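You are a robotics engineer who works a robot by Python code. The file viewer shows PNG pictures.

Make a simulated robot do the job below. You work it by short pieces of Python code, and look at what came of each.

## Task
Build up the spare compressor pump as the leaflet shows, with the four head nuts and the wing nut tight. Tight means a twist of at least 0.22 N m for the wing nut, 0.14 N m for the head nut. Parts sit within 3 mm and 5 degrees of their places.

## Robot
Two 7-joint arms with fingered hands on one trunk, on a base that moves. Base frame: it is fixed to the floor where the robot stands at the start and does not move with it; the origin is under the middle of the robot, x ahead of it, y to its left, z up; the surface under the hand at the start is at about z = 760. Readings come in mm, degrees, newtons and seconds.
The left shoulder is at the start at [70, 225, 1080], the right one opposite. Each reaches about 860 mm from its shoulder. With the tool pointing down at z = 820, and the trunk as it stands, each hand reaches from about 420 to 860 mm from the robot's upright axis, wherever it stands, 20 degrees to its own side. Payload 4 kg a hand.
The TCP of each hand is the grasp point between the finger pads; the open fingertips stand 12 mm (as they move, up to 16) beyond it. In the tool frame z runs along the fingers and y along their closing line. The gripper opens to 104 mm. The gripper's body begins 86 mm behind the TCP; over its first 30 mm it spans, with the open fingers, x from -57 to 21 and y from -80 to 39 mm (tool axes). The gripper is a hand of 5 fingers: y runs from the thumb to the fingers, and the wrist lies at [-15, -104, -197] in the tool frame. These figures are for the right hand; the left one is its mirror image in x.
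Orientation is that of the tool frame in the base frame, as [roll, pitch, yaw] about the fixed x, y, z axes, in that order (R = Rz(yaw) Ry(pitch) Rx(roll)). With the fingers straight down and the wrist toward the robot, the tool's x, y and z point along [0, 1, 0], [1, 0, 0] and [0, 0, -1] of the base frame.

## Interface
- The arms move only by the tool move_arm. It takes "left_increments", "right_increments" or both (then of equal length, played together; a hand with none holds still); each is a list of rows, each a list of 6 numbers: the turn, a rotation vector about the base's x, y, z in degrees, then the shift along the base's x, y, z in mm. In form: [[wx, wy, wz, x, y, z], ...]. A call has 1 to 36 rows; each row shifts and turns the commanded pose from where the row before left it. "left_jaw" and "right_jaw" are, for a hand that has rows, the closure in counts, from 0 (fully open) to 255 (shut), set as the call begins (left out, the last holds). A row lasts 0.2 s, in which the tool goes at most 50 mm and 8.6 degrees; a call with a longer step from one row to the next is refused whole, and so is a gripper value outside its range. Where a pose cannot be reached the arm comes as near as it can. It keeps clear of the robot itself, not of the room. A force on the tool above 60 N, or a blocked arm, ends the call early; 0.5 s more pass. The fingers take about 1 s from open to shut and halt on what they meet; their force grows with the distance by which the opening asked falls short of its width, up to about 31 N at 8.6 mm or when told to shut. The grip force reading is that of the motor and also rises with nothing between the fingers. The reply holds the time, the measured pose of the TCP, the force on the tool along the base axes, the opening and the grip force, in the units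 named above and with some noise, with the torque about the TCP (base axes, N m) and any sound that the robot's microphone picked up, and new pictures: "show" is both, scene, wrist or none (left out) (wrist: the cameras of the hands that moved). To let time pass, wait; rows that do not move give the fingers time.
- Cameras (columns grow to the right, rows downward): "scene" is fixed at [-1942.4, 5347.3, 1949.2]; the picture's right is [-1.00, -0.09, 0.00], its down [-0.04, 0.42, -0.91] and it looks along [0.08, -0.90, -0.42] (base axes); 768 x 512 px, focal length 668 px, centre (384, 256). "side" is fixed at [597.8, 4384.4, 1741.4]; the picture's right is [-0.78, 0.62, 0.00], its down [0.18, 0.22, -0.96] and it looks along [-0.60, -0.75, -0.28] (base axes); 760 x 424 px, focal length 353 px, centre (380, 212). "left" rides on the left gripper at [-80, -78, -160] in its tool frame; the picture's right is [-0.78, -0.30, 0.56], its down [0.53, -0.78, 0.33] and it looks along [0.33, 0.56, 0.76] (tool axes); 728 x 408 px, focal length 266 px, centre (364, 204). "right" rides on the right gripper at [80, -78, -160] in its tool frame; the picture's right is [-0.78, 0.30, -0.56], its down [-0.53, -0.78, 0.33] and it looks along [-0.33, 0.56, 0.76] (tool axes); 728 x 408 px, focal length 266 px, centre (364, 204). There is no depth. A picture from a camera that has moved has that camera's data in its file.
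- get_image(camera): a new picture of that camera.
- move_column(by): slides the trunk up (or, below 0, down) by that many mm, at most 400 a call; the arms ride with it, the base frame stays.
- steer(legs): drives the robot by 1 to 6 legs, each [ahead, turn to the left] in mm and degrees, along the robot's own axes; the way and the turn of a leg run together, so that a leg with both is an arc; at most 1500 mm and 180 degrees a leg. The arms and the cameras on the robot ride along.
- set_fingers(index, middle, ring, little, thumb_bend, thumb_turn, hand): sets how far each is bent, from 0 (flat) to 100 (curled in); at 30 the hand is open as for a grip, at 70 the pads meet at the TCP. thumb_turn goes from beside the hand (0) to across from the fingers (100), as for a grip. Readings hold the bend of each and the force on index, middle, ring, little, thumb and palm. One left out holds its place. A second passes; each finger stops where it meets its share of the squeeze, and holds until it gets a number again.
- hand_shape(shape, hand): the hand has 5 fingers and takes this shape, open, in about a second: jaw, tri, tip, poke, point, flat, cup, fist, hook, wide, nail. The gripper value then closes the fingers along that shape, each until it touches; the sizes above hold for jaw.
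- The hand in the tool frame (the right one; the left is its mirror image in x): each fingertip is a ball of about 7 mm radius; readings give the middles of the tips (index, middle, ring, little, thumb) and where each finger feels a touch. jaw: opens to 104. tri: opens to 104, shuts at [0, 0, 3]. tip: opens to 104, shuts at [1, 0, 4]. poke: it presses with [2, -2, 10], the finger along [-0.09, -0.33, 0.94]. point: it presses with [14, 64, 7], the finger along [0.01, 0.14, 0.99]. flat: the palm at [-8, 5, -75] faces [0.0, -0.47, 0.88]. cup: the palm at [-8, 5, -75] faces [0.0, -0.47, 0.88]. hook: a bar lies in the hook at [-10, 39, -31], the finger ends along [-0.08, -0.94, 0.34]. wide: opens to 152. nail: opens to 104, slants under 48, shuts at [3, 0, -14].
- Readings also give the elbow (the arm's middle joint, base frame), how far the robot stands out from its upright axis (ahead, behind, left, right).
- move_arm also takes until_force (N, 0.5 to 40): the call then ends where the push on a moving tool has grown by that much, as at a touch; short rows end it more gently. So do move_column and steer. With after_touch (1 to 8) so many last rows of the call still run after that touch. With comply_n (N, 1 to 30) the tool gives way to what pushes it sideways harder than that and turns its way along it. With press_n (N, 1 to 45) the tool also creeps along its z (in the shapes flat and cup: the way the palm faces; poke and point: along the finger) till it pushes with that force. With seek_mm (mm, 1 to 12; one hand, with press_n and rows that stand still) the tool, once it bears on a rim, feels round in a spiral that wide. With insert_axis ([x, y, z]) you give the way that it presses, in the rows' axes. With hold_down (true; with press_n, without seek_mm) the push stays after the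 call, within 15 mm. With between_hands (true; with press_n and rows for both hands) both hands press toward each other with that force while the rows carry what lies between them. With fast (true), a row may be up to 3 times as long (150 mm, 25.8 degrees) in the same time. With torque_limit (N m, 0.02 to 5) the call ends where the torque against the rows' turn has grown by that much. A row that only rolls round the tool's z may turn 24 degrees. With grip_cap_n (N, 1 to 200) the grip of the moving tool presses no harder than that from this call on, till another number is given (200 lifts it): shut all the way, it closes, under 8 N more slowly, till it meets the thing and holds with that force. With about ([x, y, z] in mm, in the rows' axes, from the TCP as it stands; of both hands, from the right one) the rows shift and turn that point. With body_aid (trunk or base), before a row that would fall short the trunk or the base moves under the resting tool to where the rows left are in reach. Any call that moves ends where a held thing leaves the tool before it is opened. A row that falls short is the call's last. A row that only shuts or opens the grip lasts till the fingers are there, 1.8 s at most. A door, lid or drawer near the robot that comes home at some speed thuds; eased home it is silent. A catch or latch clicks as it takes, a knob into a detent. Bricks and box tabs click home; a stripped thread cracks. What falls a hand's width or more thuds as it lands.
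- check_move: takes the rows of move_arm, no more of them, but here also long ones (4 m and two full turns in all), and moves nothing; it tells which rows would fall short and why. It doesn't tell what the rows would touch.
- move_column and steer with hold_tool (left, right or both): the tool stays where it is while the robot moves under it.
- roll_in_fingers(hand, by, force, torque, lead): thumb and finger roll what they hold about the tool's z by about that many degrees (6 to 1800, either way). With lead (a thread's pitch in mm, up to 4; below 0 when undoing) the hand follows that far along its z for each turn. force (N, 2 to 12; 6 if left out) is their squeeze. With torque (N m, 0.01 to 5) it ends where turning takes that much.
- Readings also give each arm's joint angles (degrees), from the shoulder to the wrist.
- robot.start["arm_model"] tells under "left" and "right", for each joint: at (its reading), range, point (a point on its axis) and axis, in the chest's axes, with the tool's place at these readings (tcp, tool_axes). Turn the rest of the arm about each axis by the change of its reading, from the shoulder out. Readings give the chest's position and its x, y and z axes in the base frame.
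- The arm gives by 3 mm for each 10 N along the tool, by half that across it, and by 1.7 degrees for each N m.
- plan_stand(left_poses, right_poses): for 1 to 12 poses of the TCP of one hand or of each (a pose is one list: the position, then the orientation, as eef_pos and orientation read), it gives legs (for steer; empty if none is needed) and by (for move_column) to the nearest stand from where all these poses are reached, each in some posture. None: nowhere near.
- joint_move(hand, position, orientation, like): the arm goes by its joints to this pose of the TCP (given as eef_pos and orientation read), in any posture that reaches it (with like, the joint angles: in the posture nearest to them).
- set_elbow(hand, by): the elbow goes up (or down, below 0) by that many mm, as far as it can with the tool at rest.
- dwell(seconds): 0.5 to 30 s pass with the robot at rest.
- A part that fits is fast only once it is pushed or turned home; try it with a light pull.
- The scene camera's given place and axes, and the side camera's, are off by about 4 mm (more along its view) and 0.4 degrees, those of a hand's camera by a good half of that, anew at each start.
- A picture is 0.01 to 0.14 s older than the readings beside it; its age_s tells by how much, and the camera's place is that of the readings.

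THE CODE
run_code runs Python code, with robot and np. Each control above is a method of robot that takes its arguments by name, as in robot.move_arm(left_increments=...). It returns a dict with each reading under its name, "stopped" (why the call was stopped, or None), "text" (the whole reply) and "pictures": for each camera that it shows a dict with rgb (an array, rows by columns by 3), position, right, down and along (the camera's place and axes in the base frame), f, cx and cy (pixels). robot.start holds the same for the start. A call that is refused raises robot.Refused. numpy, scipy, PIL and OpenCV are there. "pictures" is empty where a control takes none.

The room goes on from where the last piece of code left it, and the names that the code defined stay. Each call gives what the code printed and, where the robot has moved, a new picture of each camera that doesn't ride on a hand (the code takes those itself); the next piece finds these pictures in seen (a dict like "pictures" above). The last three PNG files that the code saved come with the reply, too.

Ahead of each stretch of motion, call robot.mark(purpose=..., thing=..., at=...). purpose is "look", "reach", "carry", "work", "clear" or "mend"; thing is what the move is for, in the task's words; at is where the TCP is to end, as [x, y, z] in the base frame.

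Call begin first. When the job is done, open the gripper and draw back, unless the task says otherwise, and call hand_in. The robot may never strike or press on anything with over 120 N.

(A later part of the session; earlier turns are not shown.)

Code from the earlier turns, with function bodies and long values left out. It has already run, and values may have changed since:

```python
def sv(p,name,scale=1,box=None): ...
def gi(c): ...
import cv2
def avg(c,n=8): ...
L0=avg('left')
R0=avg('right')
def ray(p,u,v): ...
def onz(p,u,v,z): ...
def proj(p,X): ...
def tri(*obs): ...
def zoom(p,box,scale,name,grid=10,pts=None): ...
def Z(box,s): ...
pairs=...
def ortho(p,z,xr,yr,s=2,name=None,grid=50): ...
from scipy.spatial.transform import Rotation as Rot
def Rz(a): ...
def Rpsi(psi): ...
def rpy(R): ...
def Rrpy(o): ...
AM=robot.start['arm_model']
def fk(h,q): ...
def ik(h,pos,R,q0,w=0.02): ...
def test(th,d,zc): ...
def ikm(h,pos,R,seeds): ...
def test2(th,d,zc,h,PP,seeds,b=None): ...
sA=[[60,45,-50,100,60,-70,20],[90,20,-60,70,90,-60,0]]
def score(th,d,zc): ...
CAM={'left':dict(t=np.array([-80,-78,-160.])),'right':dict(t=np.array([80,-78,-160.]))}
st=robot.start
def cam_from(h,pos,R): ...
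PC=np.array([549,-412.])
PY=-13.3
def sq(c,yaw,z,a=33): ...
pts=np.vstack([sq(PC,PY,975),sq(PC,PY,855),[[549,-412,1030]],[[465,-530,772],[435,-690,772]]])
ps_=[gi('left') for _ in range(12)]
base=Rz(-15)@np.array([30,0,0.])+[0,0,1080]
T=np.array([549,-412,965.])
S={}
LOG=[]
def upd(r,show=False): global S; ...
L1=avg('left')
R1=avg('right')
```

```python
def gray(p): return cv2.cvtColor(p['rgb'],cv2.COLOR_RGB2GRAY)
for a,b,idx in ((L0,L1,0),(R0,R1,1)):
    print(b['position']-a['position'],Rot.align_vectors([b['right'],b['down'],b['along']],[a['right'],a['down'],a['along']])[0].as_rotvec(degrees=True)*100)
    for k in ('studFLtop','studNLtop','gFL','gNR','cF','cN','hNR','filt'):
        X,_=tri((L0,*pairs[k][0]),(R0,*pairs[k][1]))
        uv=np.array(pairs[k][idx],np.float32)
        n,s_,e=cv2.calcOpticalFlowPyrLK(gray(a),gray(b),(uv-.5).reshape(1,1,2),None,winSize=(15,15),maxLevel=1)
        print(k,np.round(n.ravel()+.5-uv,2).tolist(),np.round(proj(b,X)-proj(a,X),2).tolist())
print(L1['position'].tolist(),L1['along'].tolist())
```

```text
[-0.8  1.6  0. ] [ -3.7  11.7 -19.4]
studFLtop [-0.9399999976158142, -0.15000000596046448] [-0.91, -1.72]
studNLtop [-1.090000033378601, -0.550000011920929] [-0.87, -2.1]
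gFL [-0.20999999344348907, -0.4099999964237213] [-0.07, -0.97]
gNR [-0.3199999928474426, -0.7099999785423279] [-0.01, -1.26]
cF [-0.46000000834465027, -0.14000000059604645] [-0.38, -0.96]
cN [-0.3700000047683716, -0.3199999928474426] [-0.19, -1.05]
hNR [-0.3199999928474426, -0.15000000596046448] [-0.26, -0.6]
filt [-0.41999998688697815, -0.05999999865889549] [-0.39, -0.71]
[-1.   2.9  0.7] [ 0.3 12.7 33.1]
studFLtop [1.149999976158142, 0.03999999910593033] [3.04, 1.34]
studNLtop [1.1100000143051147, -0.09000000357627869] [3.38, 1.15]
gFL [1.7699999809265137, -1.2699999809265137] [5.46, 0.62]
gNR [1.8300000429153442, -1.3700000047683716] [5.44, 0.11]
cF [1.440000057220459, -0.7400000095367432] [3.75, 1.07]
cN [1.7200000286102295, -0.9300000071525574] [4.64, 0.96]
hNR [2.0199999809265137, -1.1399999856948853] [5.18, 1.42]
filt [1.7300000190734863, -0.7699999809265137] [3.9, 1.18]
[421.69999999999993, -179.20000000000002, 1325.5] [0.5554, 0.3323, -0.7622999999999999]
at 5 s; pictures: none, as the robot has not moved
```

```python
from scipy.spatial.transform import Slerp
from scipy.ndimage import gaussian_filter1d
CMD={'left':[np.array([499.4,-98.4,1164.4]),Rpsi(0)],'right':[np.array([405.9,-446.9,1101.8]),Rpsi(0)]}
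def meas(h): return [np.array(S[h+'_eef_pos'],float),Rrpy(S[h+'_orientation'])]
def dense(start,wps,blend):
    P=[np.array(start[0],float)]+[np.array(w[0],float) for w in wps]
    Rs=[start[1]]
    for w in wps: Rs.append(Rs[-1] if w[1] is None else w[1])
    pp=[P[0]];rv=[np.zeros(3)];R0_=Rs[0]
    for i in range(len(P)-1):
        dr=Rot.from_matrix(Rs[i+1]@Rs[i].T).as_rotvec()
        n=int(max(np.linalg.norm(P[i+1]-P[i]),np.degrees(np.linalg.norm(dr))*5.5,2))
        for k in range(1,n+1):
            pp.append(P[i]+(P[i+1]-P[i])*k/n)
            rv.append(Rot.from_matrix(Rot.from_rotvec(dr*k/n).as_matrix()@Rs[i]@R0_.T).as_rotvec())
    A=np.hstack([np.array(pp),np.array(rv)])
    if blend>0 and len(wps)>1:
        m=min(int(4*blend),len(A)-1)
        B=np.vstack([2*A[0]-A[m:0:-1],A,2*A[-1]-A[-2:-m-2:-1]])
        A=gaussian_filter1d(B,blend,axis=0,truncate=min(4,m/blend))[m:-m]
    return A,R0_
def path(start,wps,v=38,blend=15,n=None):
    A,R0_=dense(start,wps,blend)
    ds=np.maximum(np.linalg.norm(np.diff(A[:,:3],axis=0),axis=1),np.degrees(np.linalg.norm(np.diff(A[:,3:],axis=0),axis=1))*5.5)
    s=np.r_[0,np.cumsum(ds+1e-9)]
    if n is None: n=max(1,int(np.ceil(s[-1]/v))+(2 if s[-1]>v else (1 if s[-1]>v/3 else 0)))
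    w=np.minimum(1,np.minimum((np.arange(n)+.8)/2.3,(n-np.arange(n)-.2)/2.3));t=np.r_[0,np.cumsum(w)]/w.sum()*s[-1]
    B=np.stack([np.interp(t,s,A[:,j]) for j in range(6)],1)
    rows=[]
    for a,b in zip(B[:-1],B[1:]):
        dR=(Rot.from_rotvec(b[3:])*Rot.from_rotvec(a[3:]).inv()).as_rotvec(degrees=True)
        rows.append([float(x) for x in np.r_[dR,b[:3]-a[:3]]])
    return rows
def apply_rows(pose,rows):
    p,R=pose[0].copy(),pose[1].copy()
    for r in rows:
        R=Rot.from_rotvec(r[:3],degrees=True).as_matrix()@R;p=p+np.array(r[3:])
    return [p,R]
def brief(h):
    print(h,'t',S['time'],'pos',S[h+'_eef_pos'],'cmd',np.round(CMD[h][0],1),'rpy',S[h+'_orientation'],'F',S[h+'_contact_force'],'T',S[h+'_torque'],'\n  w',S[h+'_grip_width'],'gf',S[h+'_grip_force'],S[h+'_finger forces'],'q',S[h+'_joint angles'],'el',S[h+'_elbow'],'chest z',S['chest position'][2])
def extra(r):
    keys=[k for k in r.keys()]
    ex=[l for l in r['text'].split('\n') if l.split(':')[0] not in robot.start or l.startswith('stopped')]
    if ex: print('  >>',' | '.join(ex))
def run(rowsd,quiet=False,**kw):
    r=upd(robot.move_arm(**{h+'_increments':v for h,v in rowsd.items()},**kw))
    for h,v in rowsd.items():
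        if r.get('stopped') or any(k in kw for k in('press_n','comply_n')): CMD[h]=meas(h)
        else: CMD[h]=apply_rows(CMD[h],v)
        if not quiet: brief(h)
    extra(r)
    return r
def go(h,wps,v=38,blend=15,**kw):
    return run({h:path(CMD[h],wps,v,blend)},**kw)
def go2(wl,wr,v=38,blend=15,**kw):
    n=max(len(path(CMD['left'],wl,v,blend)),len(path(CMD['right'],wr,v,blend)))
    return run({'left':path(CMD['left'],wl,v,blend,n),'right':path(CMD['right'],wr,v,blend,n)},**kw)
def chk(h,wps,v=45,start=None):
    rows=[];pose=start or CMD[h]
    for w in wps:
        R=pose[1] if w[1] is None else w[1]
        rows.append([float(x) for x in np.r_[Rot.from_matrix(R@pose[1].T).as_rotvec(degrees=True),np.array(w[0])-pose[0]]]);pose=[np.array(w[0],float),R]
    print(robot.check_move(**{h+'_increments':rows})['text'])
T0=Rpsi(-13.3)
chk('left',[([505,-110,865],T0),([505,-110,779],T0),([505,-130,1000],T0),([549,-412,1000],T0),([549,-412,915],T0),([549,-412,1020],T0),([633,-178,950],Rpsi(15)),([633,-178,825],Rpsi(15)),([633,-178,1060],T0),([549,-412,1060],T0)])
chk('left',[([530,-7,900],T0),([530,-7,783],T0),([540,-7,1000],T0),([549,-412,1000],T0),([552,96,950],T0),([552,96,779],T0),([552,96,900],T0),([753,20,900],Rpsi(3)),([753,20,790],Rpsi(3)),([700,-50,1020],T0),([549,-412,1020],T0)])
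ROBS=Rot.from_rotvec([21,-34,13],degrees=True).as_matrix()@Rpsi(0)
chk('right',[([450,-560,1070],Rot.from_rotvec([10,-17,6],degrees=True).as_matrix()@Rpsi(0)),([537,-601,975],ROBS)])
```

```text
every row is in reach
left fingertips at the last pose, as now bent (base frame): [[604.0, -431.0, 1057.0], [608.0, -414.0, 1056.0], [613.0, -398.0, 1060.0], [614.0, -383.0, 1079.0], [491.0, -398.0, 1058.0]]
every row is in reach
left fingertips at the last pose, as now bent (base frame): [[604.0, -431.0, 1017.0], [608.0, -414.0, 1016.0], [613.0, -398.0, 1020.0], [614.0, -383.0, 1039.0], [491.0, -398.0, 1018.0]]
right hand would fall short: row 2 (row 2: joint 1, 5 at its end (1 is at the shoulder); short by 65.0 mm and 10.0 degrees; another posture of the arm reaches the last pose; with body_aid the robot looks for a place from which the rows are in reach)
right fingertips at the last pose, as now bent (base frame): [[584.0, -587.0, 1008.0], [591.0, -602.0, 1004.0], [594.0, -619.0, 1002.0], [588.0, -641.0, 1012.0], [491.0, -606.0, 940.0]]
at 5 s; pictures: scene, side
```

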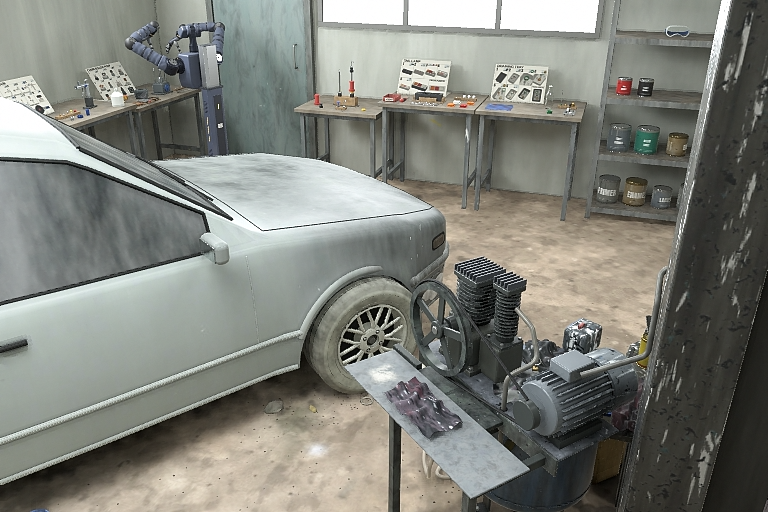

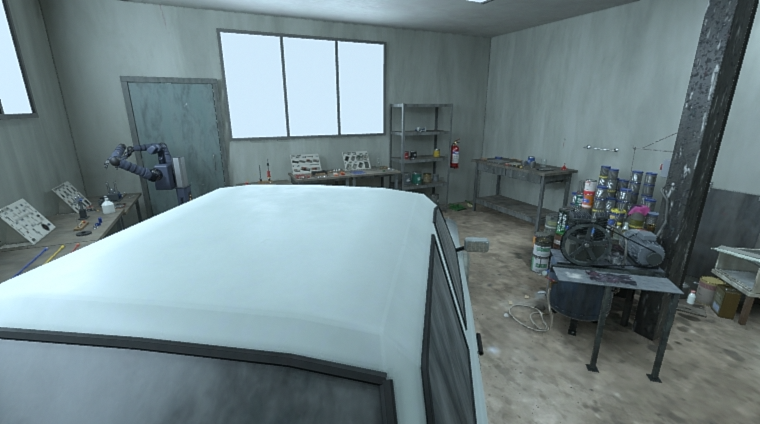

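```python
def chest():
    return np.array(S['chest position']),np.array(S['chest axes']).T
def fkw(h,q):
    c,A=chest();p,R,pts=fk(h,q);return A@p+c,A@R,pts@A.T+c
def ikw(h,pos,R,q0,w=0.002):
    c,A=chest();return ik(h,A.T@(np.array(pos)-c),A.T@R,np.array(q0,float),w)
q0=np.array(S['right_joint angles'])
print(fkw('right',q0)[0],fkw('left',S['left_joint angles'])[0])
qg,e,mg=ikw('right',[537,-601,975],ROBS,[65,29,-18,46,95,-71,-46]);print(qg,e,mg)
for t in np.linspace(0,1,9):
    p,R,pts=fkw('right',q0+(qg-q0)*t);print(np.round(p),np.round(Rot.from_matrix(R@Rpsi(0).T).as_rotvec(degrees=True)),np.round(pts[3]))
for wps in ([([537,-601,975],ROBS)],[([400,-580,1000],Rpsi(-15)),([537,-601,975],ROBS)],[([380,-560,960],Rpsi(-5)),([480,-610,950],Rpsi(0)),([537,-601,975],ROBS)]):
    rows=path(CMD['right'],wps)
    print(robot.check_move(right_increments=rows)['text'].split('\n')[0])
```

```text
[ 405.7 -444.6 1104. ] [ 498.1  -96.3 1165.9]
[ 65.2  29.2 -17.   45.9  94.5 -70.5 -46.7] 0.0015110593058765952 43.909108906202086
[ 406. -445. 1104.] [-0.  0.  0.] [  -8. -475. 1309.]
[ 346. -575. 1175.] [ -2. -12. -10.] [ -91. -495. 1276.]
[ 265. -680. 1194.] [ -1. -21. -19.] [-151. -510. 1216.]
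[ 200. -756. 1160.] [  2. -28. -24.] [-177. -523. 1141.]
[ 182. -798. 1090.] [  8. -32. -26.] [-166. -535. 1064.]
[ 223. -805. 1016.] [ 15. -35. -23.] [-119. -542. 1000.]
[ 313. -773.  964.] [ 20. -36. -15.] [ -45. -544.  961.]
[ 427. -704.  950.] [ 23. -35.  -3.] [  44. -533.  953.]
[ 537. -601.  975.] [ 21. -34.  13.] [ 134. -507.  977.]
right hand would fall short: row 7, 8, 9 (row 7: joint 1, 5 at its end (1 is at the shoulder); short by 24.0 mm and 4.0 degrees; another posture of the arm reaches the last pose; with body_aid the robot looks for a place from which the rows are in reach)
right hand would fall short: row 11, 12, 13, 14 (row 11: joint 1, 5 at its end (1 is at the shoulder); short by 6.0 mm and 2.0 degrees; another posture of the arm reaches the last pose; with body_aid the robot looks for a place from which the rows are in reach)
right hand would fall short: row 13, 14, 15, 16 (row 13: joint 1, 5 at its end (1 is at the shoulder); short by 9.0 mm and 6.0 degrees; another posture of the arm reaches the last pose; with body_aid the robot looks for a place from which the rows are in reach)
at 5 s; pictures: scene, side
```

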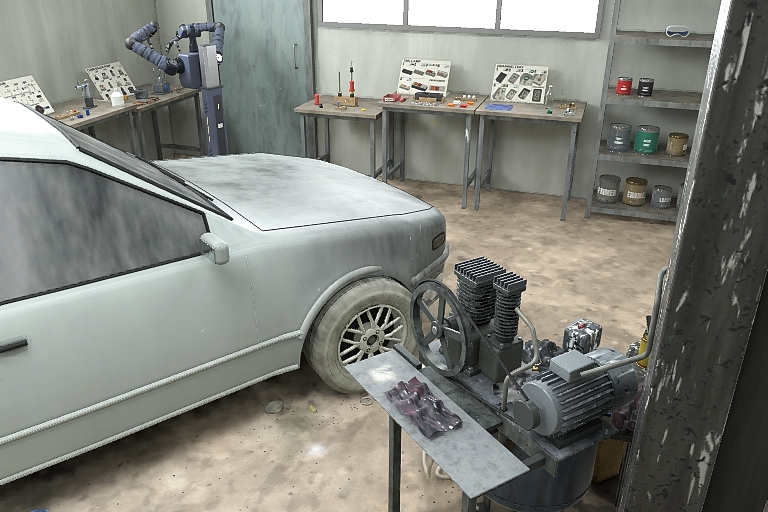

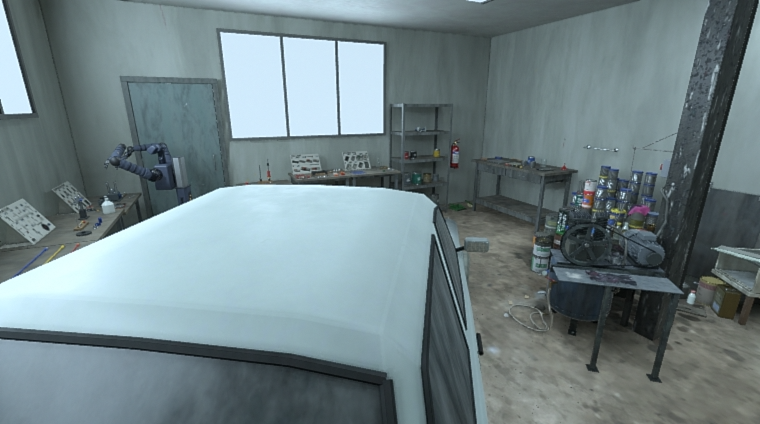

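```python
robot.mark(purpose='clear',thing='right arm, out of the way of the pump',at=[537,-601,975])
r=upd(robot.set_elbow(hand='right',by=-260));brief('right');extra(r)
wr=[([450,-560,1060],Rot.from_rotvec([10,-17,6],degrees=True).as_matrix()@Rpsi(0)),([537,-601,975],ROBS)]
print(robot.check_move(right_increments=path(CMD['right'],wr))['text'].split('\n')[0])
```

```text
right t 6.9 pos [406.1, -447.3, 1101.7] cmd [ 405.9 -446.9 1101.8] rpy [-179.9, 0.0, 90.1] F [-0.7, -0.3, -0.4] T [0.05, -0.03, 0.0] 
  w 103.5 gf 0.1 [0.0, 0.0, 0.0, 0.0, 0.0, 0.0] q [-65.9, 129.5, 97.0, 97.3, 96.7, -78.3, 20.4] el [31.7, -547.8, 1173.2] chest z 1079.1
  >> right hand out of reach, approached as far as the arm can: row 1
right hand would fall short: row 7, 8, 9 (row 7: joint 1, 5 at its end (1 is at the shoulder); short by 24.0 mm and 4.0 degrees; another posture of the arm reaches the last pose; with body_aid the robot looks for a place from which the rows are in reach)
at 7 s; pictures: scene, side
```

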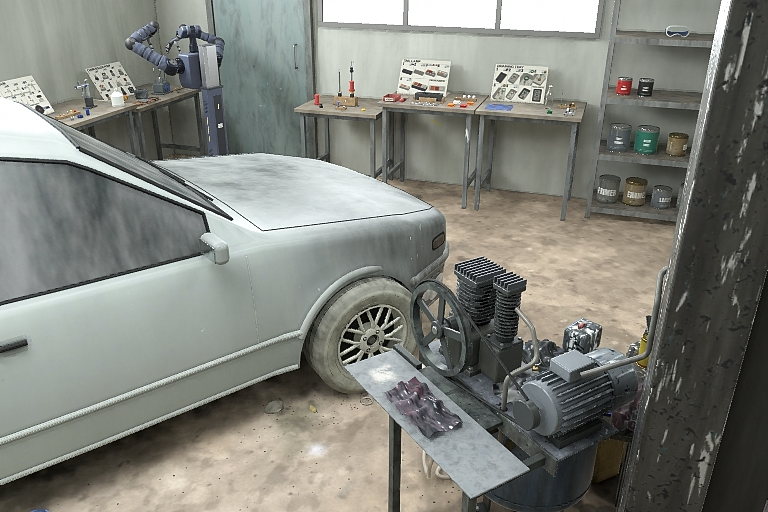

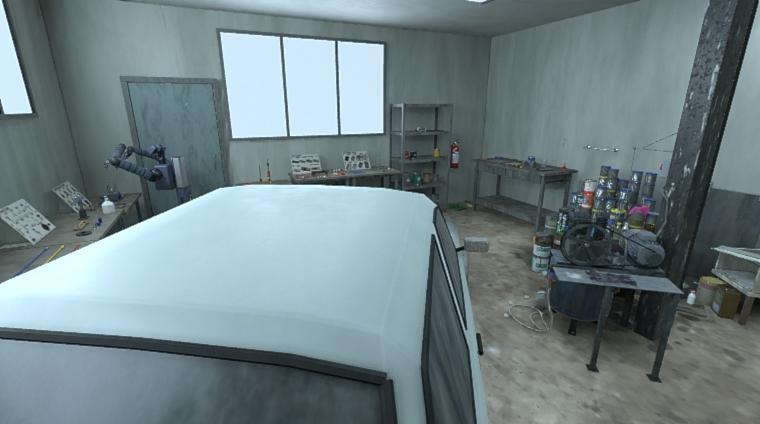

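```python
q0=np.array(S['right_joint angles'])
def jpath(h,q0,qg,pr=True):
    P=np.array([fkw(h,q0+(qg-q0)*t)[0] for t in np.linspace(0,1,11)])
    d=P[-1]-P[0];t=np.clip((P-P[0])@d/(d@d),0,1);dev=np.linalg.norm(P-P[0]-t[:,None]*d,axis=1).max()
    if pr: print(np.round(P).tolist())
    return dev,np.linalg.norm(np.diff(P,axis=0),axis=1).sum()
print(jpath('right',q0,qg))
# other choices of elbow at the goal
for seed in ([20,40,50,46,30,-70,-20],[40,30,20,46,60,-70,-40],[90,30,-60,46,130,-70,-60],[0,60,70,46,30,-70,-30]):
    q,e,mg=ikw('right',[537,-601,975],ROBS,seed,w=0.05);print(np.round(q),round(e,1),mg,np.round(fkw('right',q)[2][3]),jpath('right',q0,q,False))
# what the present shoulder family can do
for n,x,y,z,ps in [('nut',465,-530,775,-13),('wing',440,-690,775,-30),('cover',630,-580,780,-30),('pumpR',549,-412,970,-13),('pumpR45',549,-412,970,32),('pumpR-58',549,-412,970,-58),('top',549,-412,1060,-13)]:
    for seed in ([-40,130,70,97,110,-70,20],sA[0]):
        q,e,mg=ikw('right',[x,y,z],Rpsi(ps),seed);print(n,np.round(q),round(e,1),round(mg),np.round(fkw('right',q)[2][3]))
```

```text
[[408.0, -445.0, 1102.0], [356.0, -559.0, 1144.0], [279.0, -656.0, 1167.0], [196.0, -731.0, 1158.0], [133.0, -781.0, 1113.0], [111.0, -808.0, 1045.0], [140.0, -813.0, 974.0], [216.0, -795.0, 921.0], [322.0, -752.0, 902.0], [437.0, -687.0, 921.0], [539.0, -602.0, 972.0]]
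(np.float64(460.5985188489751), np.float64(1102.0365275827126))
[ 67.  11.  29.  47.  50. -90. -52.] 0.0 25.48077706653156 [ 205. -451.  969.] (np.float64(572.0402582138128), np.float64(1411.2905912648682))
[ 64.  18.  11.  47.  68. -83. -48.] 0.0 32.36314269602235 [ 176. -474.  961.] (np.float64(523.812476106974), np.float64(1272.97046603719))
[ 75.  40. -56.  47. 130. -57. -52.] 0.0 34.18416412435187 [  98. -539. 1021.] (np.float64(390.9082604688901), np.float64(926.1614216807354))
[ 68.   9.  33.  47.  46. -91. -53.] 0.0 24.103395373440165 [ 211. -446.  972.] (np.float64(583.5917134442228), np.float64(1445.4462331823634))
nut [-66. 147.  30.  89.  77. -15.  54.] 3.8 0 [ 122. -518. 1178.]
nut [ 61.  46. -65.  88.  56. -57.  24.] 0.0 56 [  50. -540.  969.]
wing [-66. 147.  16.  71. 132. -11.  12.] 17.5 0 [ 119. -520. 1175.]
wing [ 62.  47. -59.  65.  59. -55.  16.] 0.0 60 [  51. -542.  976.]
cover [-66. 147.  38.  80.  77. -23.  65.] 136.4 0 [ 123. -516. 1180.]
cover [ 78.   5. -66.  14.  59. -47.  11.] 0.2 12 [ 254. -409. 1019.]
pumpR [-66. 147.  70.  90.  85. -53.  45.] 22.1 0 [ 126. -511. 1190.]
pumpR [ 96.  30. -84.  84.  71. -71.  40.] 0.0 44 [ 158. -512. 1113.]
pumpR45 [-66. 147.  65.  77. 129. -48. -30.] 28.6 0 [ 126. -512. 1188.]
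pumpR45 [ 89.  28. -72.  67.  97. -72. -24.] 0.0 43 [ 171. -505. 1082.]
pumpR-58 [-66. 147.  73.  97.  72. -76.  93.] 71.4 0 [ 126. -511. 1190.]
pumpR-58 [ 109.   18. -103.   79.   72.  -85.   89.] 0.0 30 [ 199. -461. 1178.]
top [-66. 147.  84.  84.  87. -66.  38.] 25.7 0 [ 125. -510. 1194.]
top [108.  27. -86.  77.  82. -74.  35.] 0.0 41 [ 160. -496. 1172.]
at 7 s; pictures: none, as the robot has not moved
```

```python
goals=[ikw('right',[537,-601,975],ROBS,s,w=0.05)[0] for s in ([65,29,-18,46,95,-71,-46],[75,40,-56,47,130,-57,-52])]
out=[]
for x in (150,220,290):
  for y in (-520,-600,-680):
    for z in (950,1050):
      for ps in (-40,-15):
        q=q0.copy()
        for t in (.33,.66,1):
            q,e,mg=ikw('right',CMD['right'][0]+(np.array([x,y,z])-CMD['right'][0])*t,Rpsi(ps*t),q,w=0.05)
        for gi_,g in enumerate(goals):
            dev,L=jpath('right',q,g,False)
            out.append((round(L+np.linalg.norm(np.array([x,y,z])-CMD['right'][0])),round(dev),x,y,z,ps,gi_,np.round(q).tolist(),round(e,1)))
for o in sorted(o for o in out if o[1]<230)[:15]: print(o)
```

```text
(692, 108, 220, -520, 950, -15, 1, [-45.0, 86.0, 61.0, 129.0, 84.0, -70.0, 23.0], np.float64(0.0))
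(692, 132, 220, -520, 1050, -40, 1, [-38.0, 98.0, 71.0, 127.0, 85.0, -90.0, 53.0], np.float64(0.0))
(693, 136, 220, -520, 1050, -15, 1, [-40.0, 94.0, 73.0, 122.0, 96.0, -82.0, 22.0], np.float64(0.0))
(701, 108, 220, -520, 950, -40, 1, [-44.0, 91.0, 60.0, 135.0, 71.0, -80.0, 57.0], np.float64(0.0))
(722, 201, 290, -520, 1050, -15, 1, [-42.0, 106.0, 68.0, 115.0, 95.0, -73.0, 26.0], np.float64(0.0))
(726, 198, 290, -520, 1050, -40, 1, [-40.0, 111.0, 66.0, 119.0, 84.0, -82.0, 58.0], np.float64(0.0))
(729, 82, 150, -520, 1050, -40, 1, [-37.0, 85.0, 80.0, 133.0, 88.0, -99.0, 46.0], np.float64(0.0))
(733, 174, 290, -520, 950, -15, 1, [-47.0, 102.0, 56.0, 122.0, 83.0, -60.0, 31.0], np.float64(0.0))
(734, 88, 150, -520, 1050, -15, 1, [-38.0, 82.0, 80.0, 126.0, 99.0, -92.0, 17.0], np.float64(0.0))
(743, 65, 150, -520, 950, -15, 1, [-44.0, 71.0, 69.0, 134.0, 88.0, -80.0, 13.0], np.float64(0.0))
(746, 67, 150, -520, 950, -40, 1, [-44.0, 74.0, 69.0, 141.0, 74.0, -87.0, 45.0], np.float64(0.1))
(748, 107, 220, -600, 950, -15, 1, [-45.0, 87.0, 59.0, 114.0, 89.0, -67.0, 8.0], np.float64(0.0))
(750, 174, 290, -520, 950, -40, 1, [-47.0, 107.0, 55.0, 126.0, 71.0, -71.0, 66.0], np.float64(0.0))
(753, 105, 220, -600, 950, -40, 1, [-45.0, 89.0, 59.0, 121.0, 72.0, -74.0, 42.0], np.float64(0.0))
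(758, 137, 220, -600, 1050, -40, 1, [-40.0, 96.0, 69.0, 114.0, 83.0, -86.0, 39.0], np.float64(0.0))
at 7 s; pictures: none, as the robot has not moved
```

```python
wr=[([225,-530,1030],Rpsi(-18))]
wl=[([505.5,-110,868],T0)]
print(robot.check_move(right_increments=path(CMD['right'],wr))['text'].split('\n')[0])
robot.mark(purpose='reach',thing='base gasket',at=[505.5,-110,868])
r=go2(wl,wr,left_jaw=10)
q0=np.array(S['right_joint angles'])
goals=[ikw('right',[537,-601,975],ROBS,s,w=0.05)[0] for s in ([65,29,-18,46,95,-71,-46],[75,40,-56,47,130,-57,-52])]
for g in goals: print(np.round(g),jpath('right',q0,g))
L2=avg('left');R2=avg('right')
sv(L2,'l.png',2);sv(R2,'r.png',2)
```

```text
every row is in reach
left t 9.3 pos [503.5, -109.6, 868.0] cmd [ 505.5 -110.   868. ] rpy [-179.9, 0.1, 76.7] F [0.0, -0.8, -0.3] T [0.01, 0.01, 0.04] 
  w 98.3 gf 0.0 [0.0, 0.0, 0.1, 0.0, 0.0, 0.0] q [107.7, 41.5, -112.1, 130.8, -122.4, 84.4, -70.2] el [520.5, 204.9, 1150.6] chest z 1079.6
right t 9.3 pos [227.5, -530.0, 1029.9] cmd [ 225. -530. 1030.] rpy [-179.7, 0.2, 72.2] F [-0.3, -0.6, 0.7] T [0.03, 0.02, 0.04] 
  w 103.5 gf 0.0 [0.0, 0.0, 0.0, 0.0, 0.0, 0.1] q [-44.7, 93.5, 73.5, 122.0, 92.5, -79.4, 24.8] el [-161.6, -536.5, 1104.9] chest z 1079.6
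  >> left joints allow a turn about the tool's z of: [70.0, -280.0] | right joints allow a turn about the tool's z of: [160.0, -180.0]
[[227.0, -530.0, 1031.0], [206.0, -588.0, 1040.0], [186.0, -637.0, 1035.0], [176.0, -676.0, 1016.0], [182.0, -703.0, 988.0], [210.0, -718.0, 957.0], [258.0, -719.0, 932.0], [323.0, -707.0, 919.0], [396.0, -681.0, 922.0], [470.0, -645.0, 942.0], [537.0, -601.0, 975.0]]
[ 65.  30. -17.  47.  95. -70. -46.] (np.float64(199.70189127049505), np.float64(615.5009560510089))
[[227.0, -530.0, 1031.0], [213.0, -572.0, 1028.0], [205.0, -608.0, 1016.0], [208.0, -635.0, 995.0], [226.0, -653.0, 971.0], [261.0, -661.0, 948.0], [309.0, -659.0, 931.0], [366.0, -648.0, 924.0], [427.0, -632.0, 928.0], [486.0, -614.0, 945.0], [537.0, -601.0, 975.0]]
[ 74.  40. -53.  47. 128. -58. -51.] (np.float64(139.76710633439916), np.float64(492.3122306831358))
at 9 s; pictures: scene, side, l.png, r.png
```

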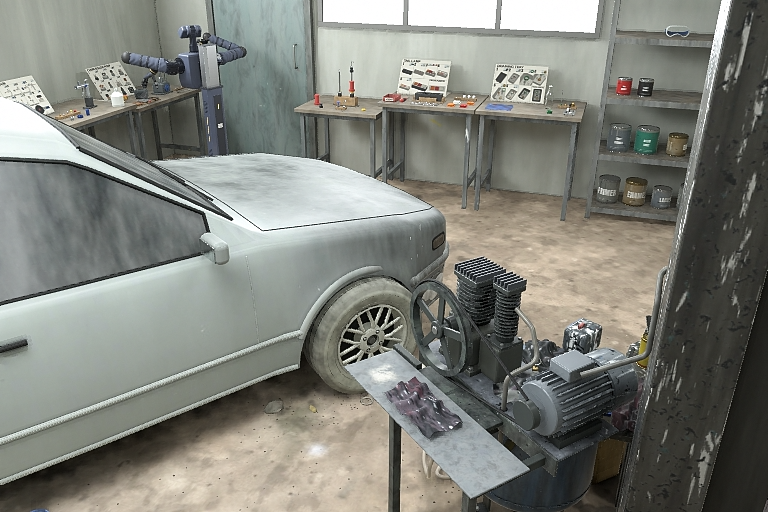

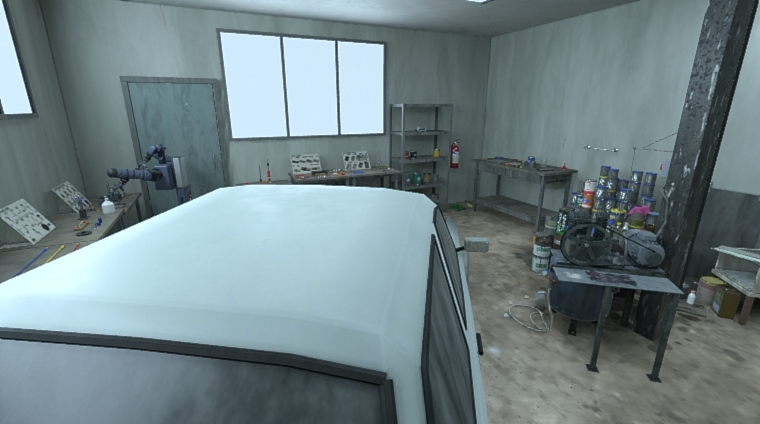

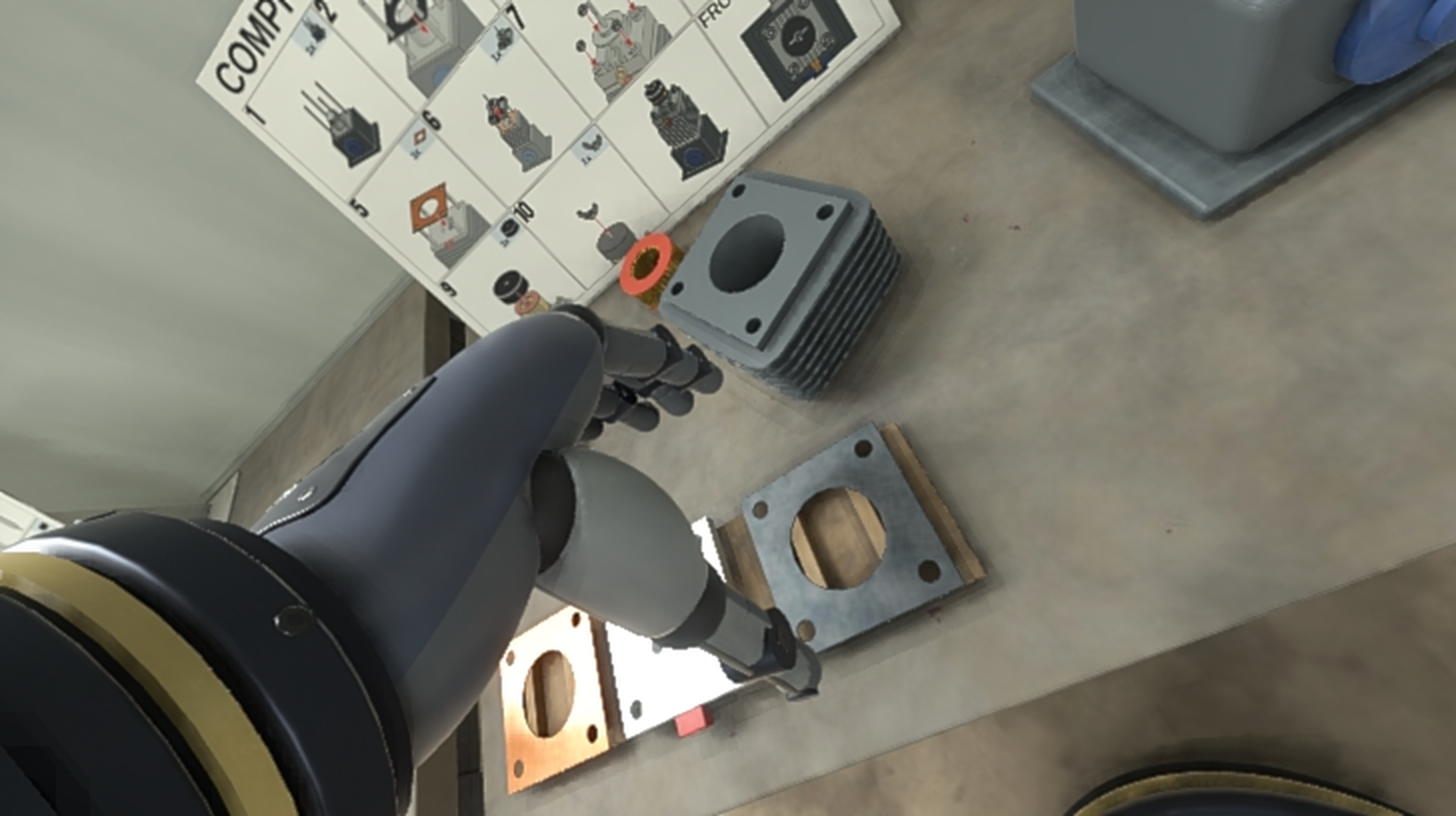

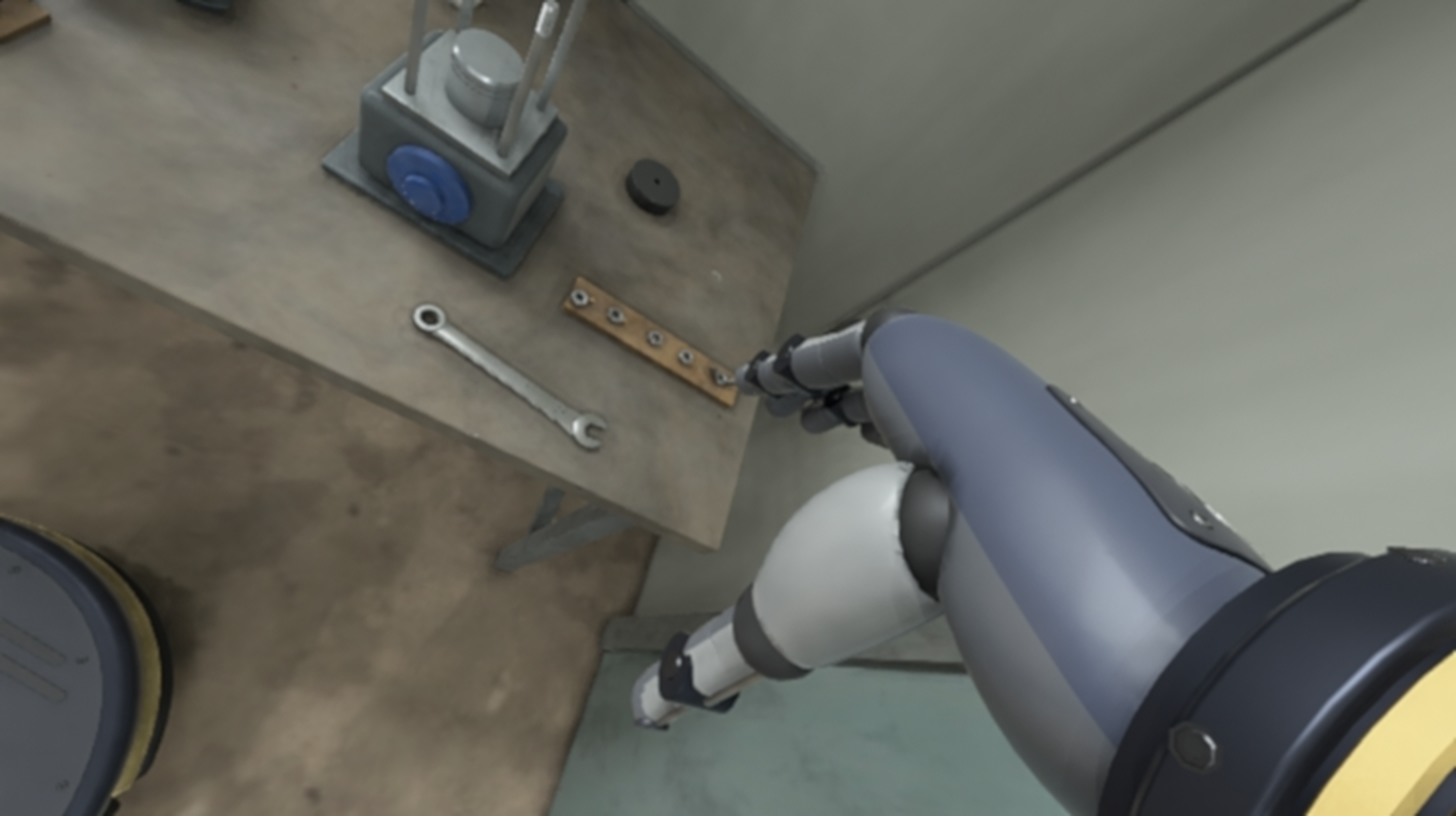

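```python
uv=lambda P:Rz(13.3)@P
for px in ((328,270),(318,307),(300,322),(277,400)): print(uv(onz(R2,*px,0)))
g=ikw('right',[537,-601,975],ROBS,[78,42,-62,47,135,-55,-52],w=0.05)[0];print(g,jpath('right',q0,g))
print([np.round(uv(fkw('right',q0+(g-q0)*t)[2][3])).tolist() for t in np.linspace(0,1,6)])
```

```text
[ 651.2 -880.5    0. ]
[ 477.7 -889.9    0. ]
[ 395.8 -831.3    0. ]
[ 120.2 -846.4    0. ]
[[227.0, -530.0, 1031.0], [214.0, -570.0, 1026.0], [207.0, -604.0, 1013.0], [211.0, -629.0, 992.0], [231.0, -646.0, 969.0], [266.0, -653.0, 946.0], [315.0, -650.0, 930.0], [372.0, -639.0, 924.0], [431.0, -624.0, 928.0], [488.0, -609.0, 945.0], [537.0, -601.0, 975.0]]
[ 75.6  40.9 -58.1  46.8 132.2 -56.6 -52.8] (np.float64(132.3051055160654), np.float64(480.2195483808628))
[[-31.0, -559.0, 1104.0], [-58.0, -552.0, 1051.0], [-35.0, -546.0, 988.0], [36.0, -539.0, 950.0], [131.0, -527.0, 960.0], [219.0, -503.0, 1025.0]]
at 9 s; pictures: none, as the robot has not moved
```

```python
robot.mark(purpose='look',thing='studs of the pump',at=[537,-601,975])
try:
    r=upd(robot.joint_move(hand='right',position=[537,-601,975],orientation=rpy(ROBS).tolist(),like=g.tolist()))
    CMD['right']=[np.array([537,-601,975.]),ROBS];brief('right');brief('left');extra(r)
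    R3=avg('right');L3=avg('left');sv(R3,'r.png',2)
except robot.Refused as e: print('refused',e)
```

```text
right t 13.8 pos [538.0, -602.0, 974.6] cmd [ 537. -601.  975.] rpy [142.7, -15.8, 108.6] F [-1.3, 0.3, -0.1] T [0.05, 0.02, 0.04] 
  w 103.5 gf 0.1 [0.0, 0.0, 0.0, 0.1, 0.0, 0.0] q [74.1, 40.1, -53.8, 47.2, 128.2, -57.4, -51.2] el [97.9, -540.4, 1017.0] chest z 1077.9
left t 13.8 pos [503.8, -109.6, 868.5] cmd [ 505.5 -110.   868. ] rpy [-180.0, 0.1, 76.7] F [0.8, -0.5, -0.5] T [-0.01, 0.01, 0.01] 
  w 98.3 gf 0.1 [0.1, 0.0, 0.0, 0.1, 0.0, 0.0] q [107.9, 41.6, -111.9, 130.8, -122.2, 84.6, -70.4] el [519.4, 206.0, 1153.7] chest z 1077.9
at 14 s; pictures: scene, side, r.png
```

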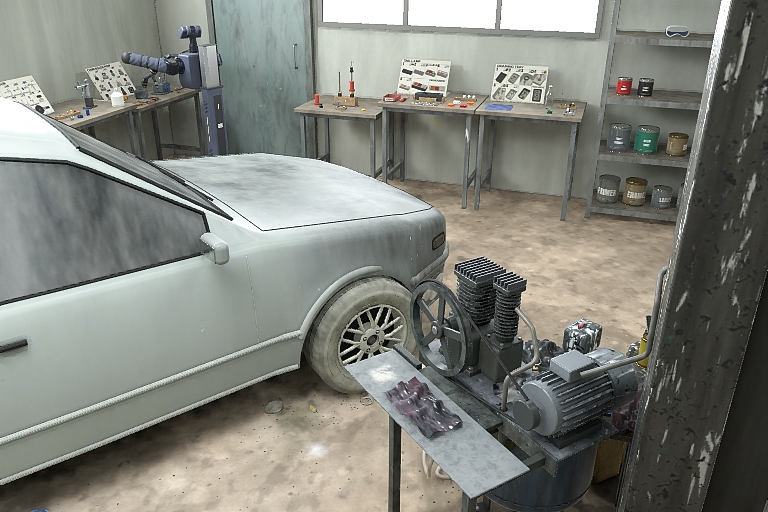

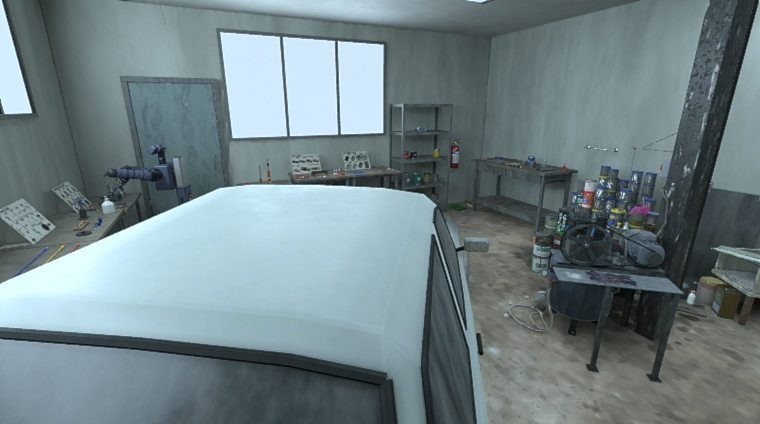

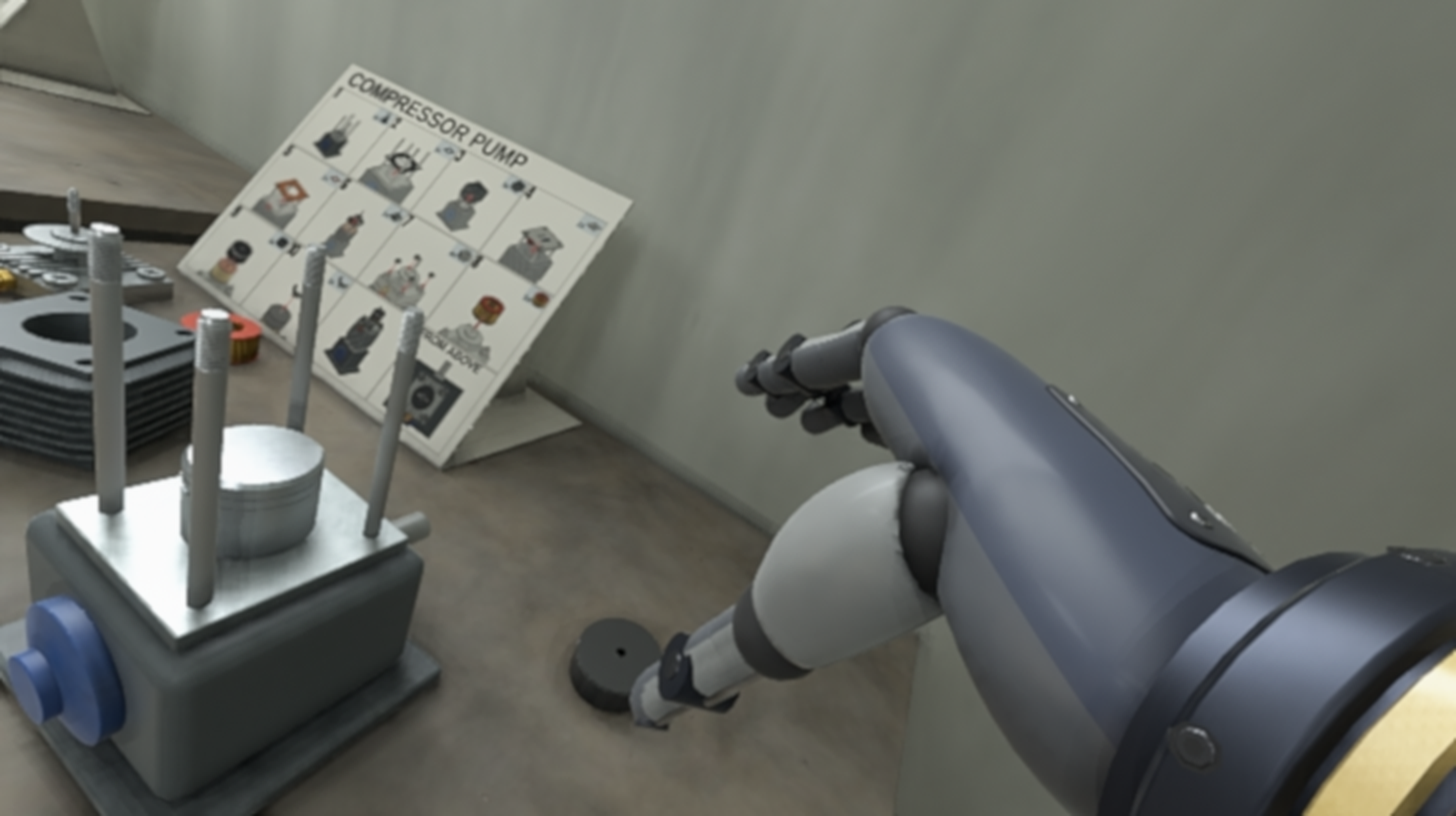

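```python
zoom(L2,(320,70,520,380),5,'l.png',grid=0)
zoom(R3,(0,80,230,408),5,'r.png',grid=0)
zoom(R2,(150,0,390,240),6,'r2.png',grid=0)
```

```text
at 14 s; pictures: l.png, r.png, r2.png
```

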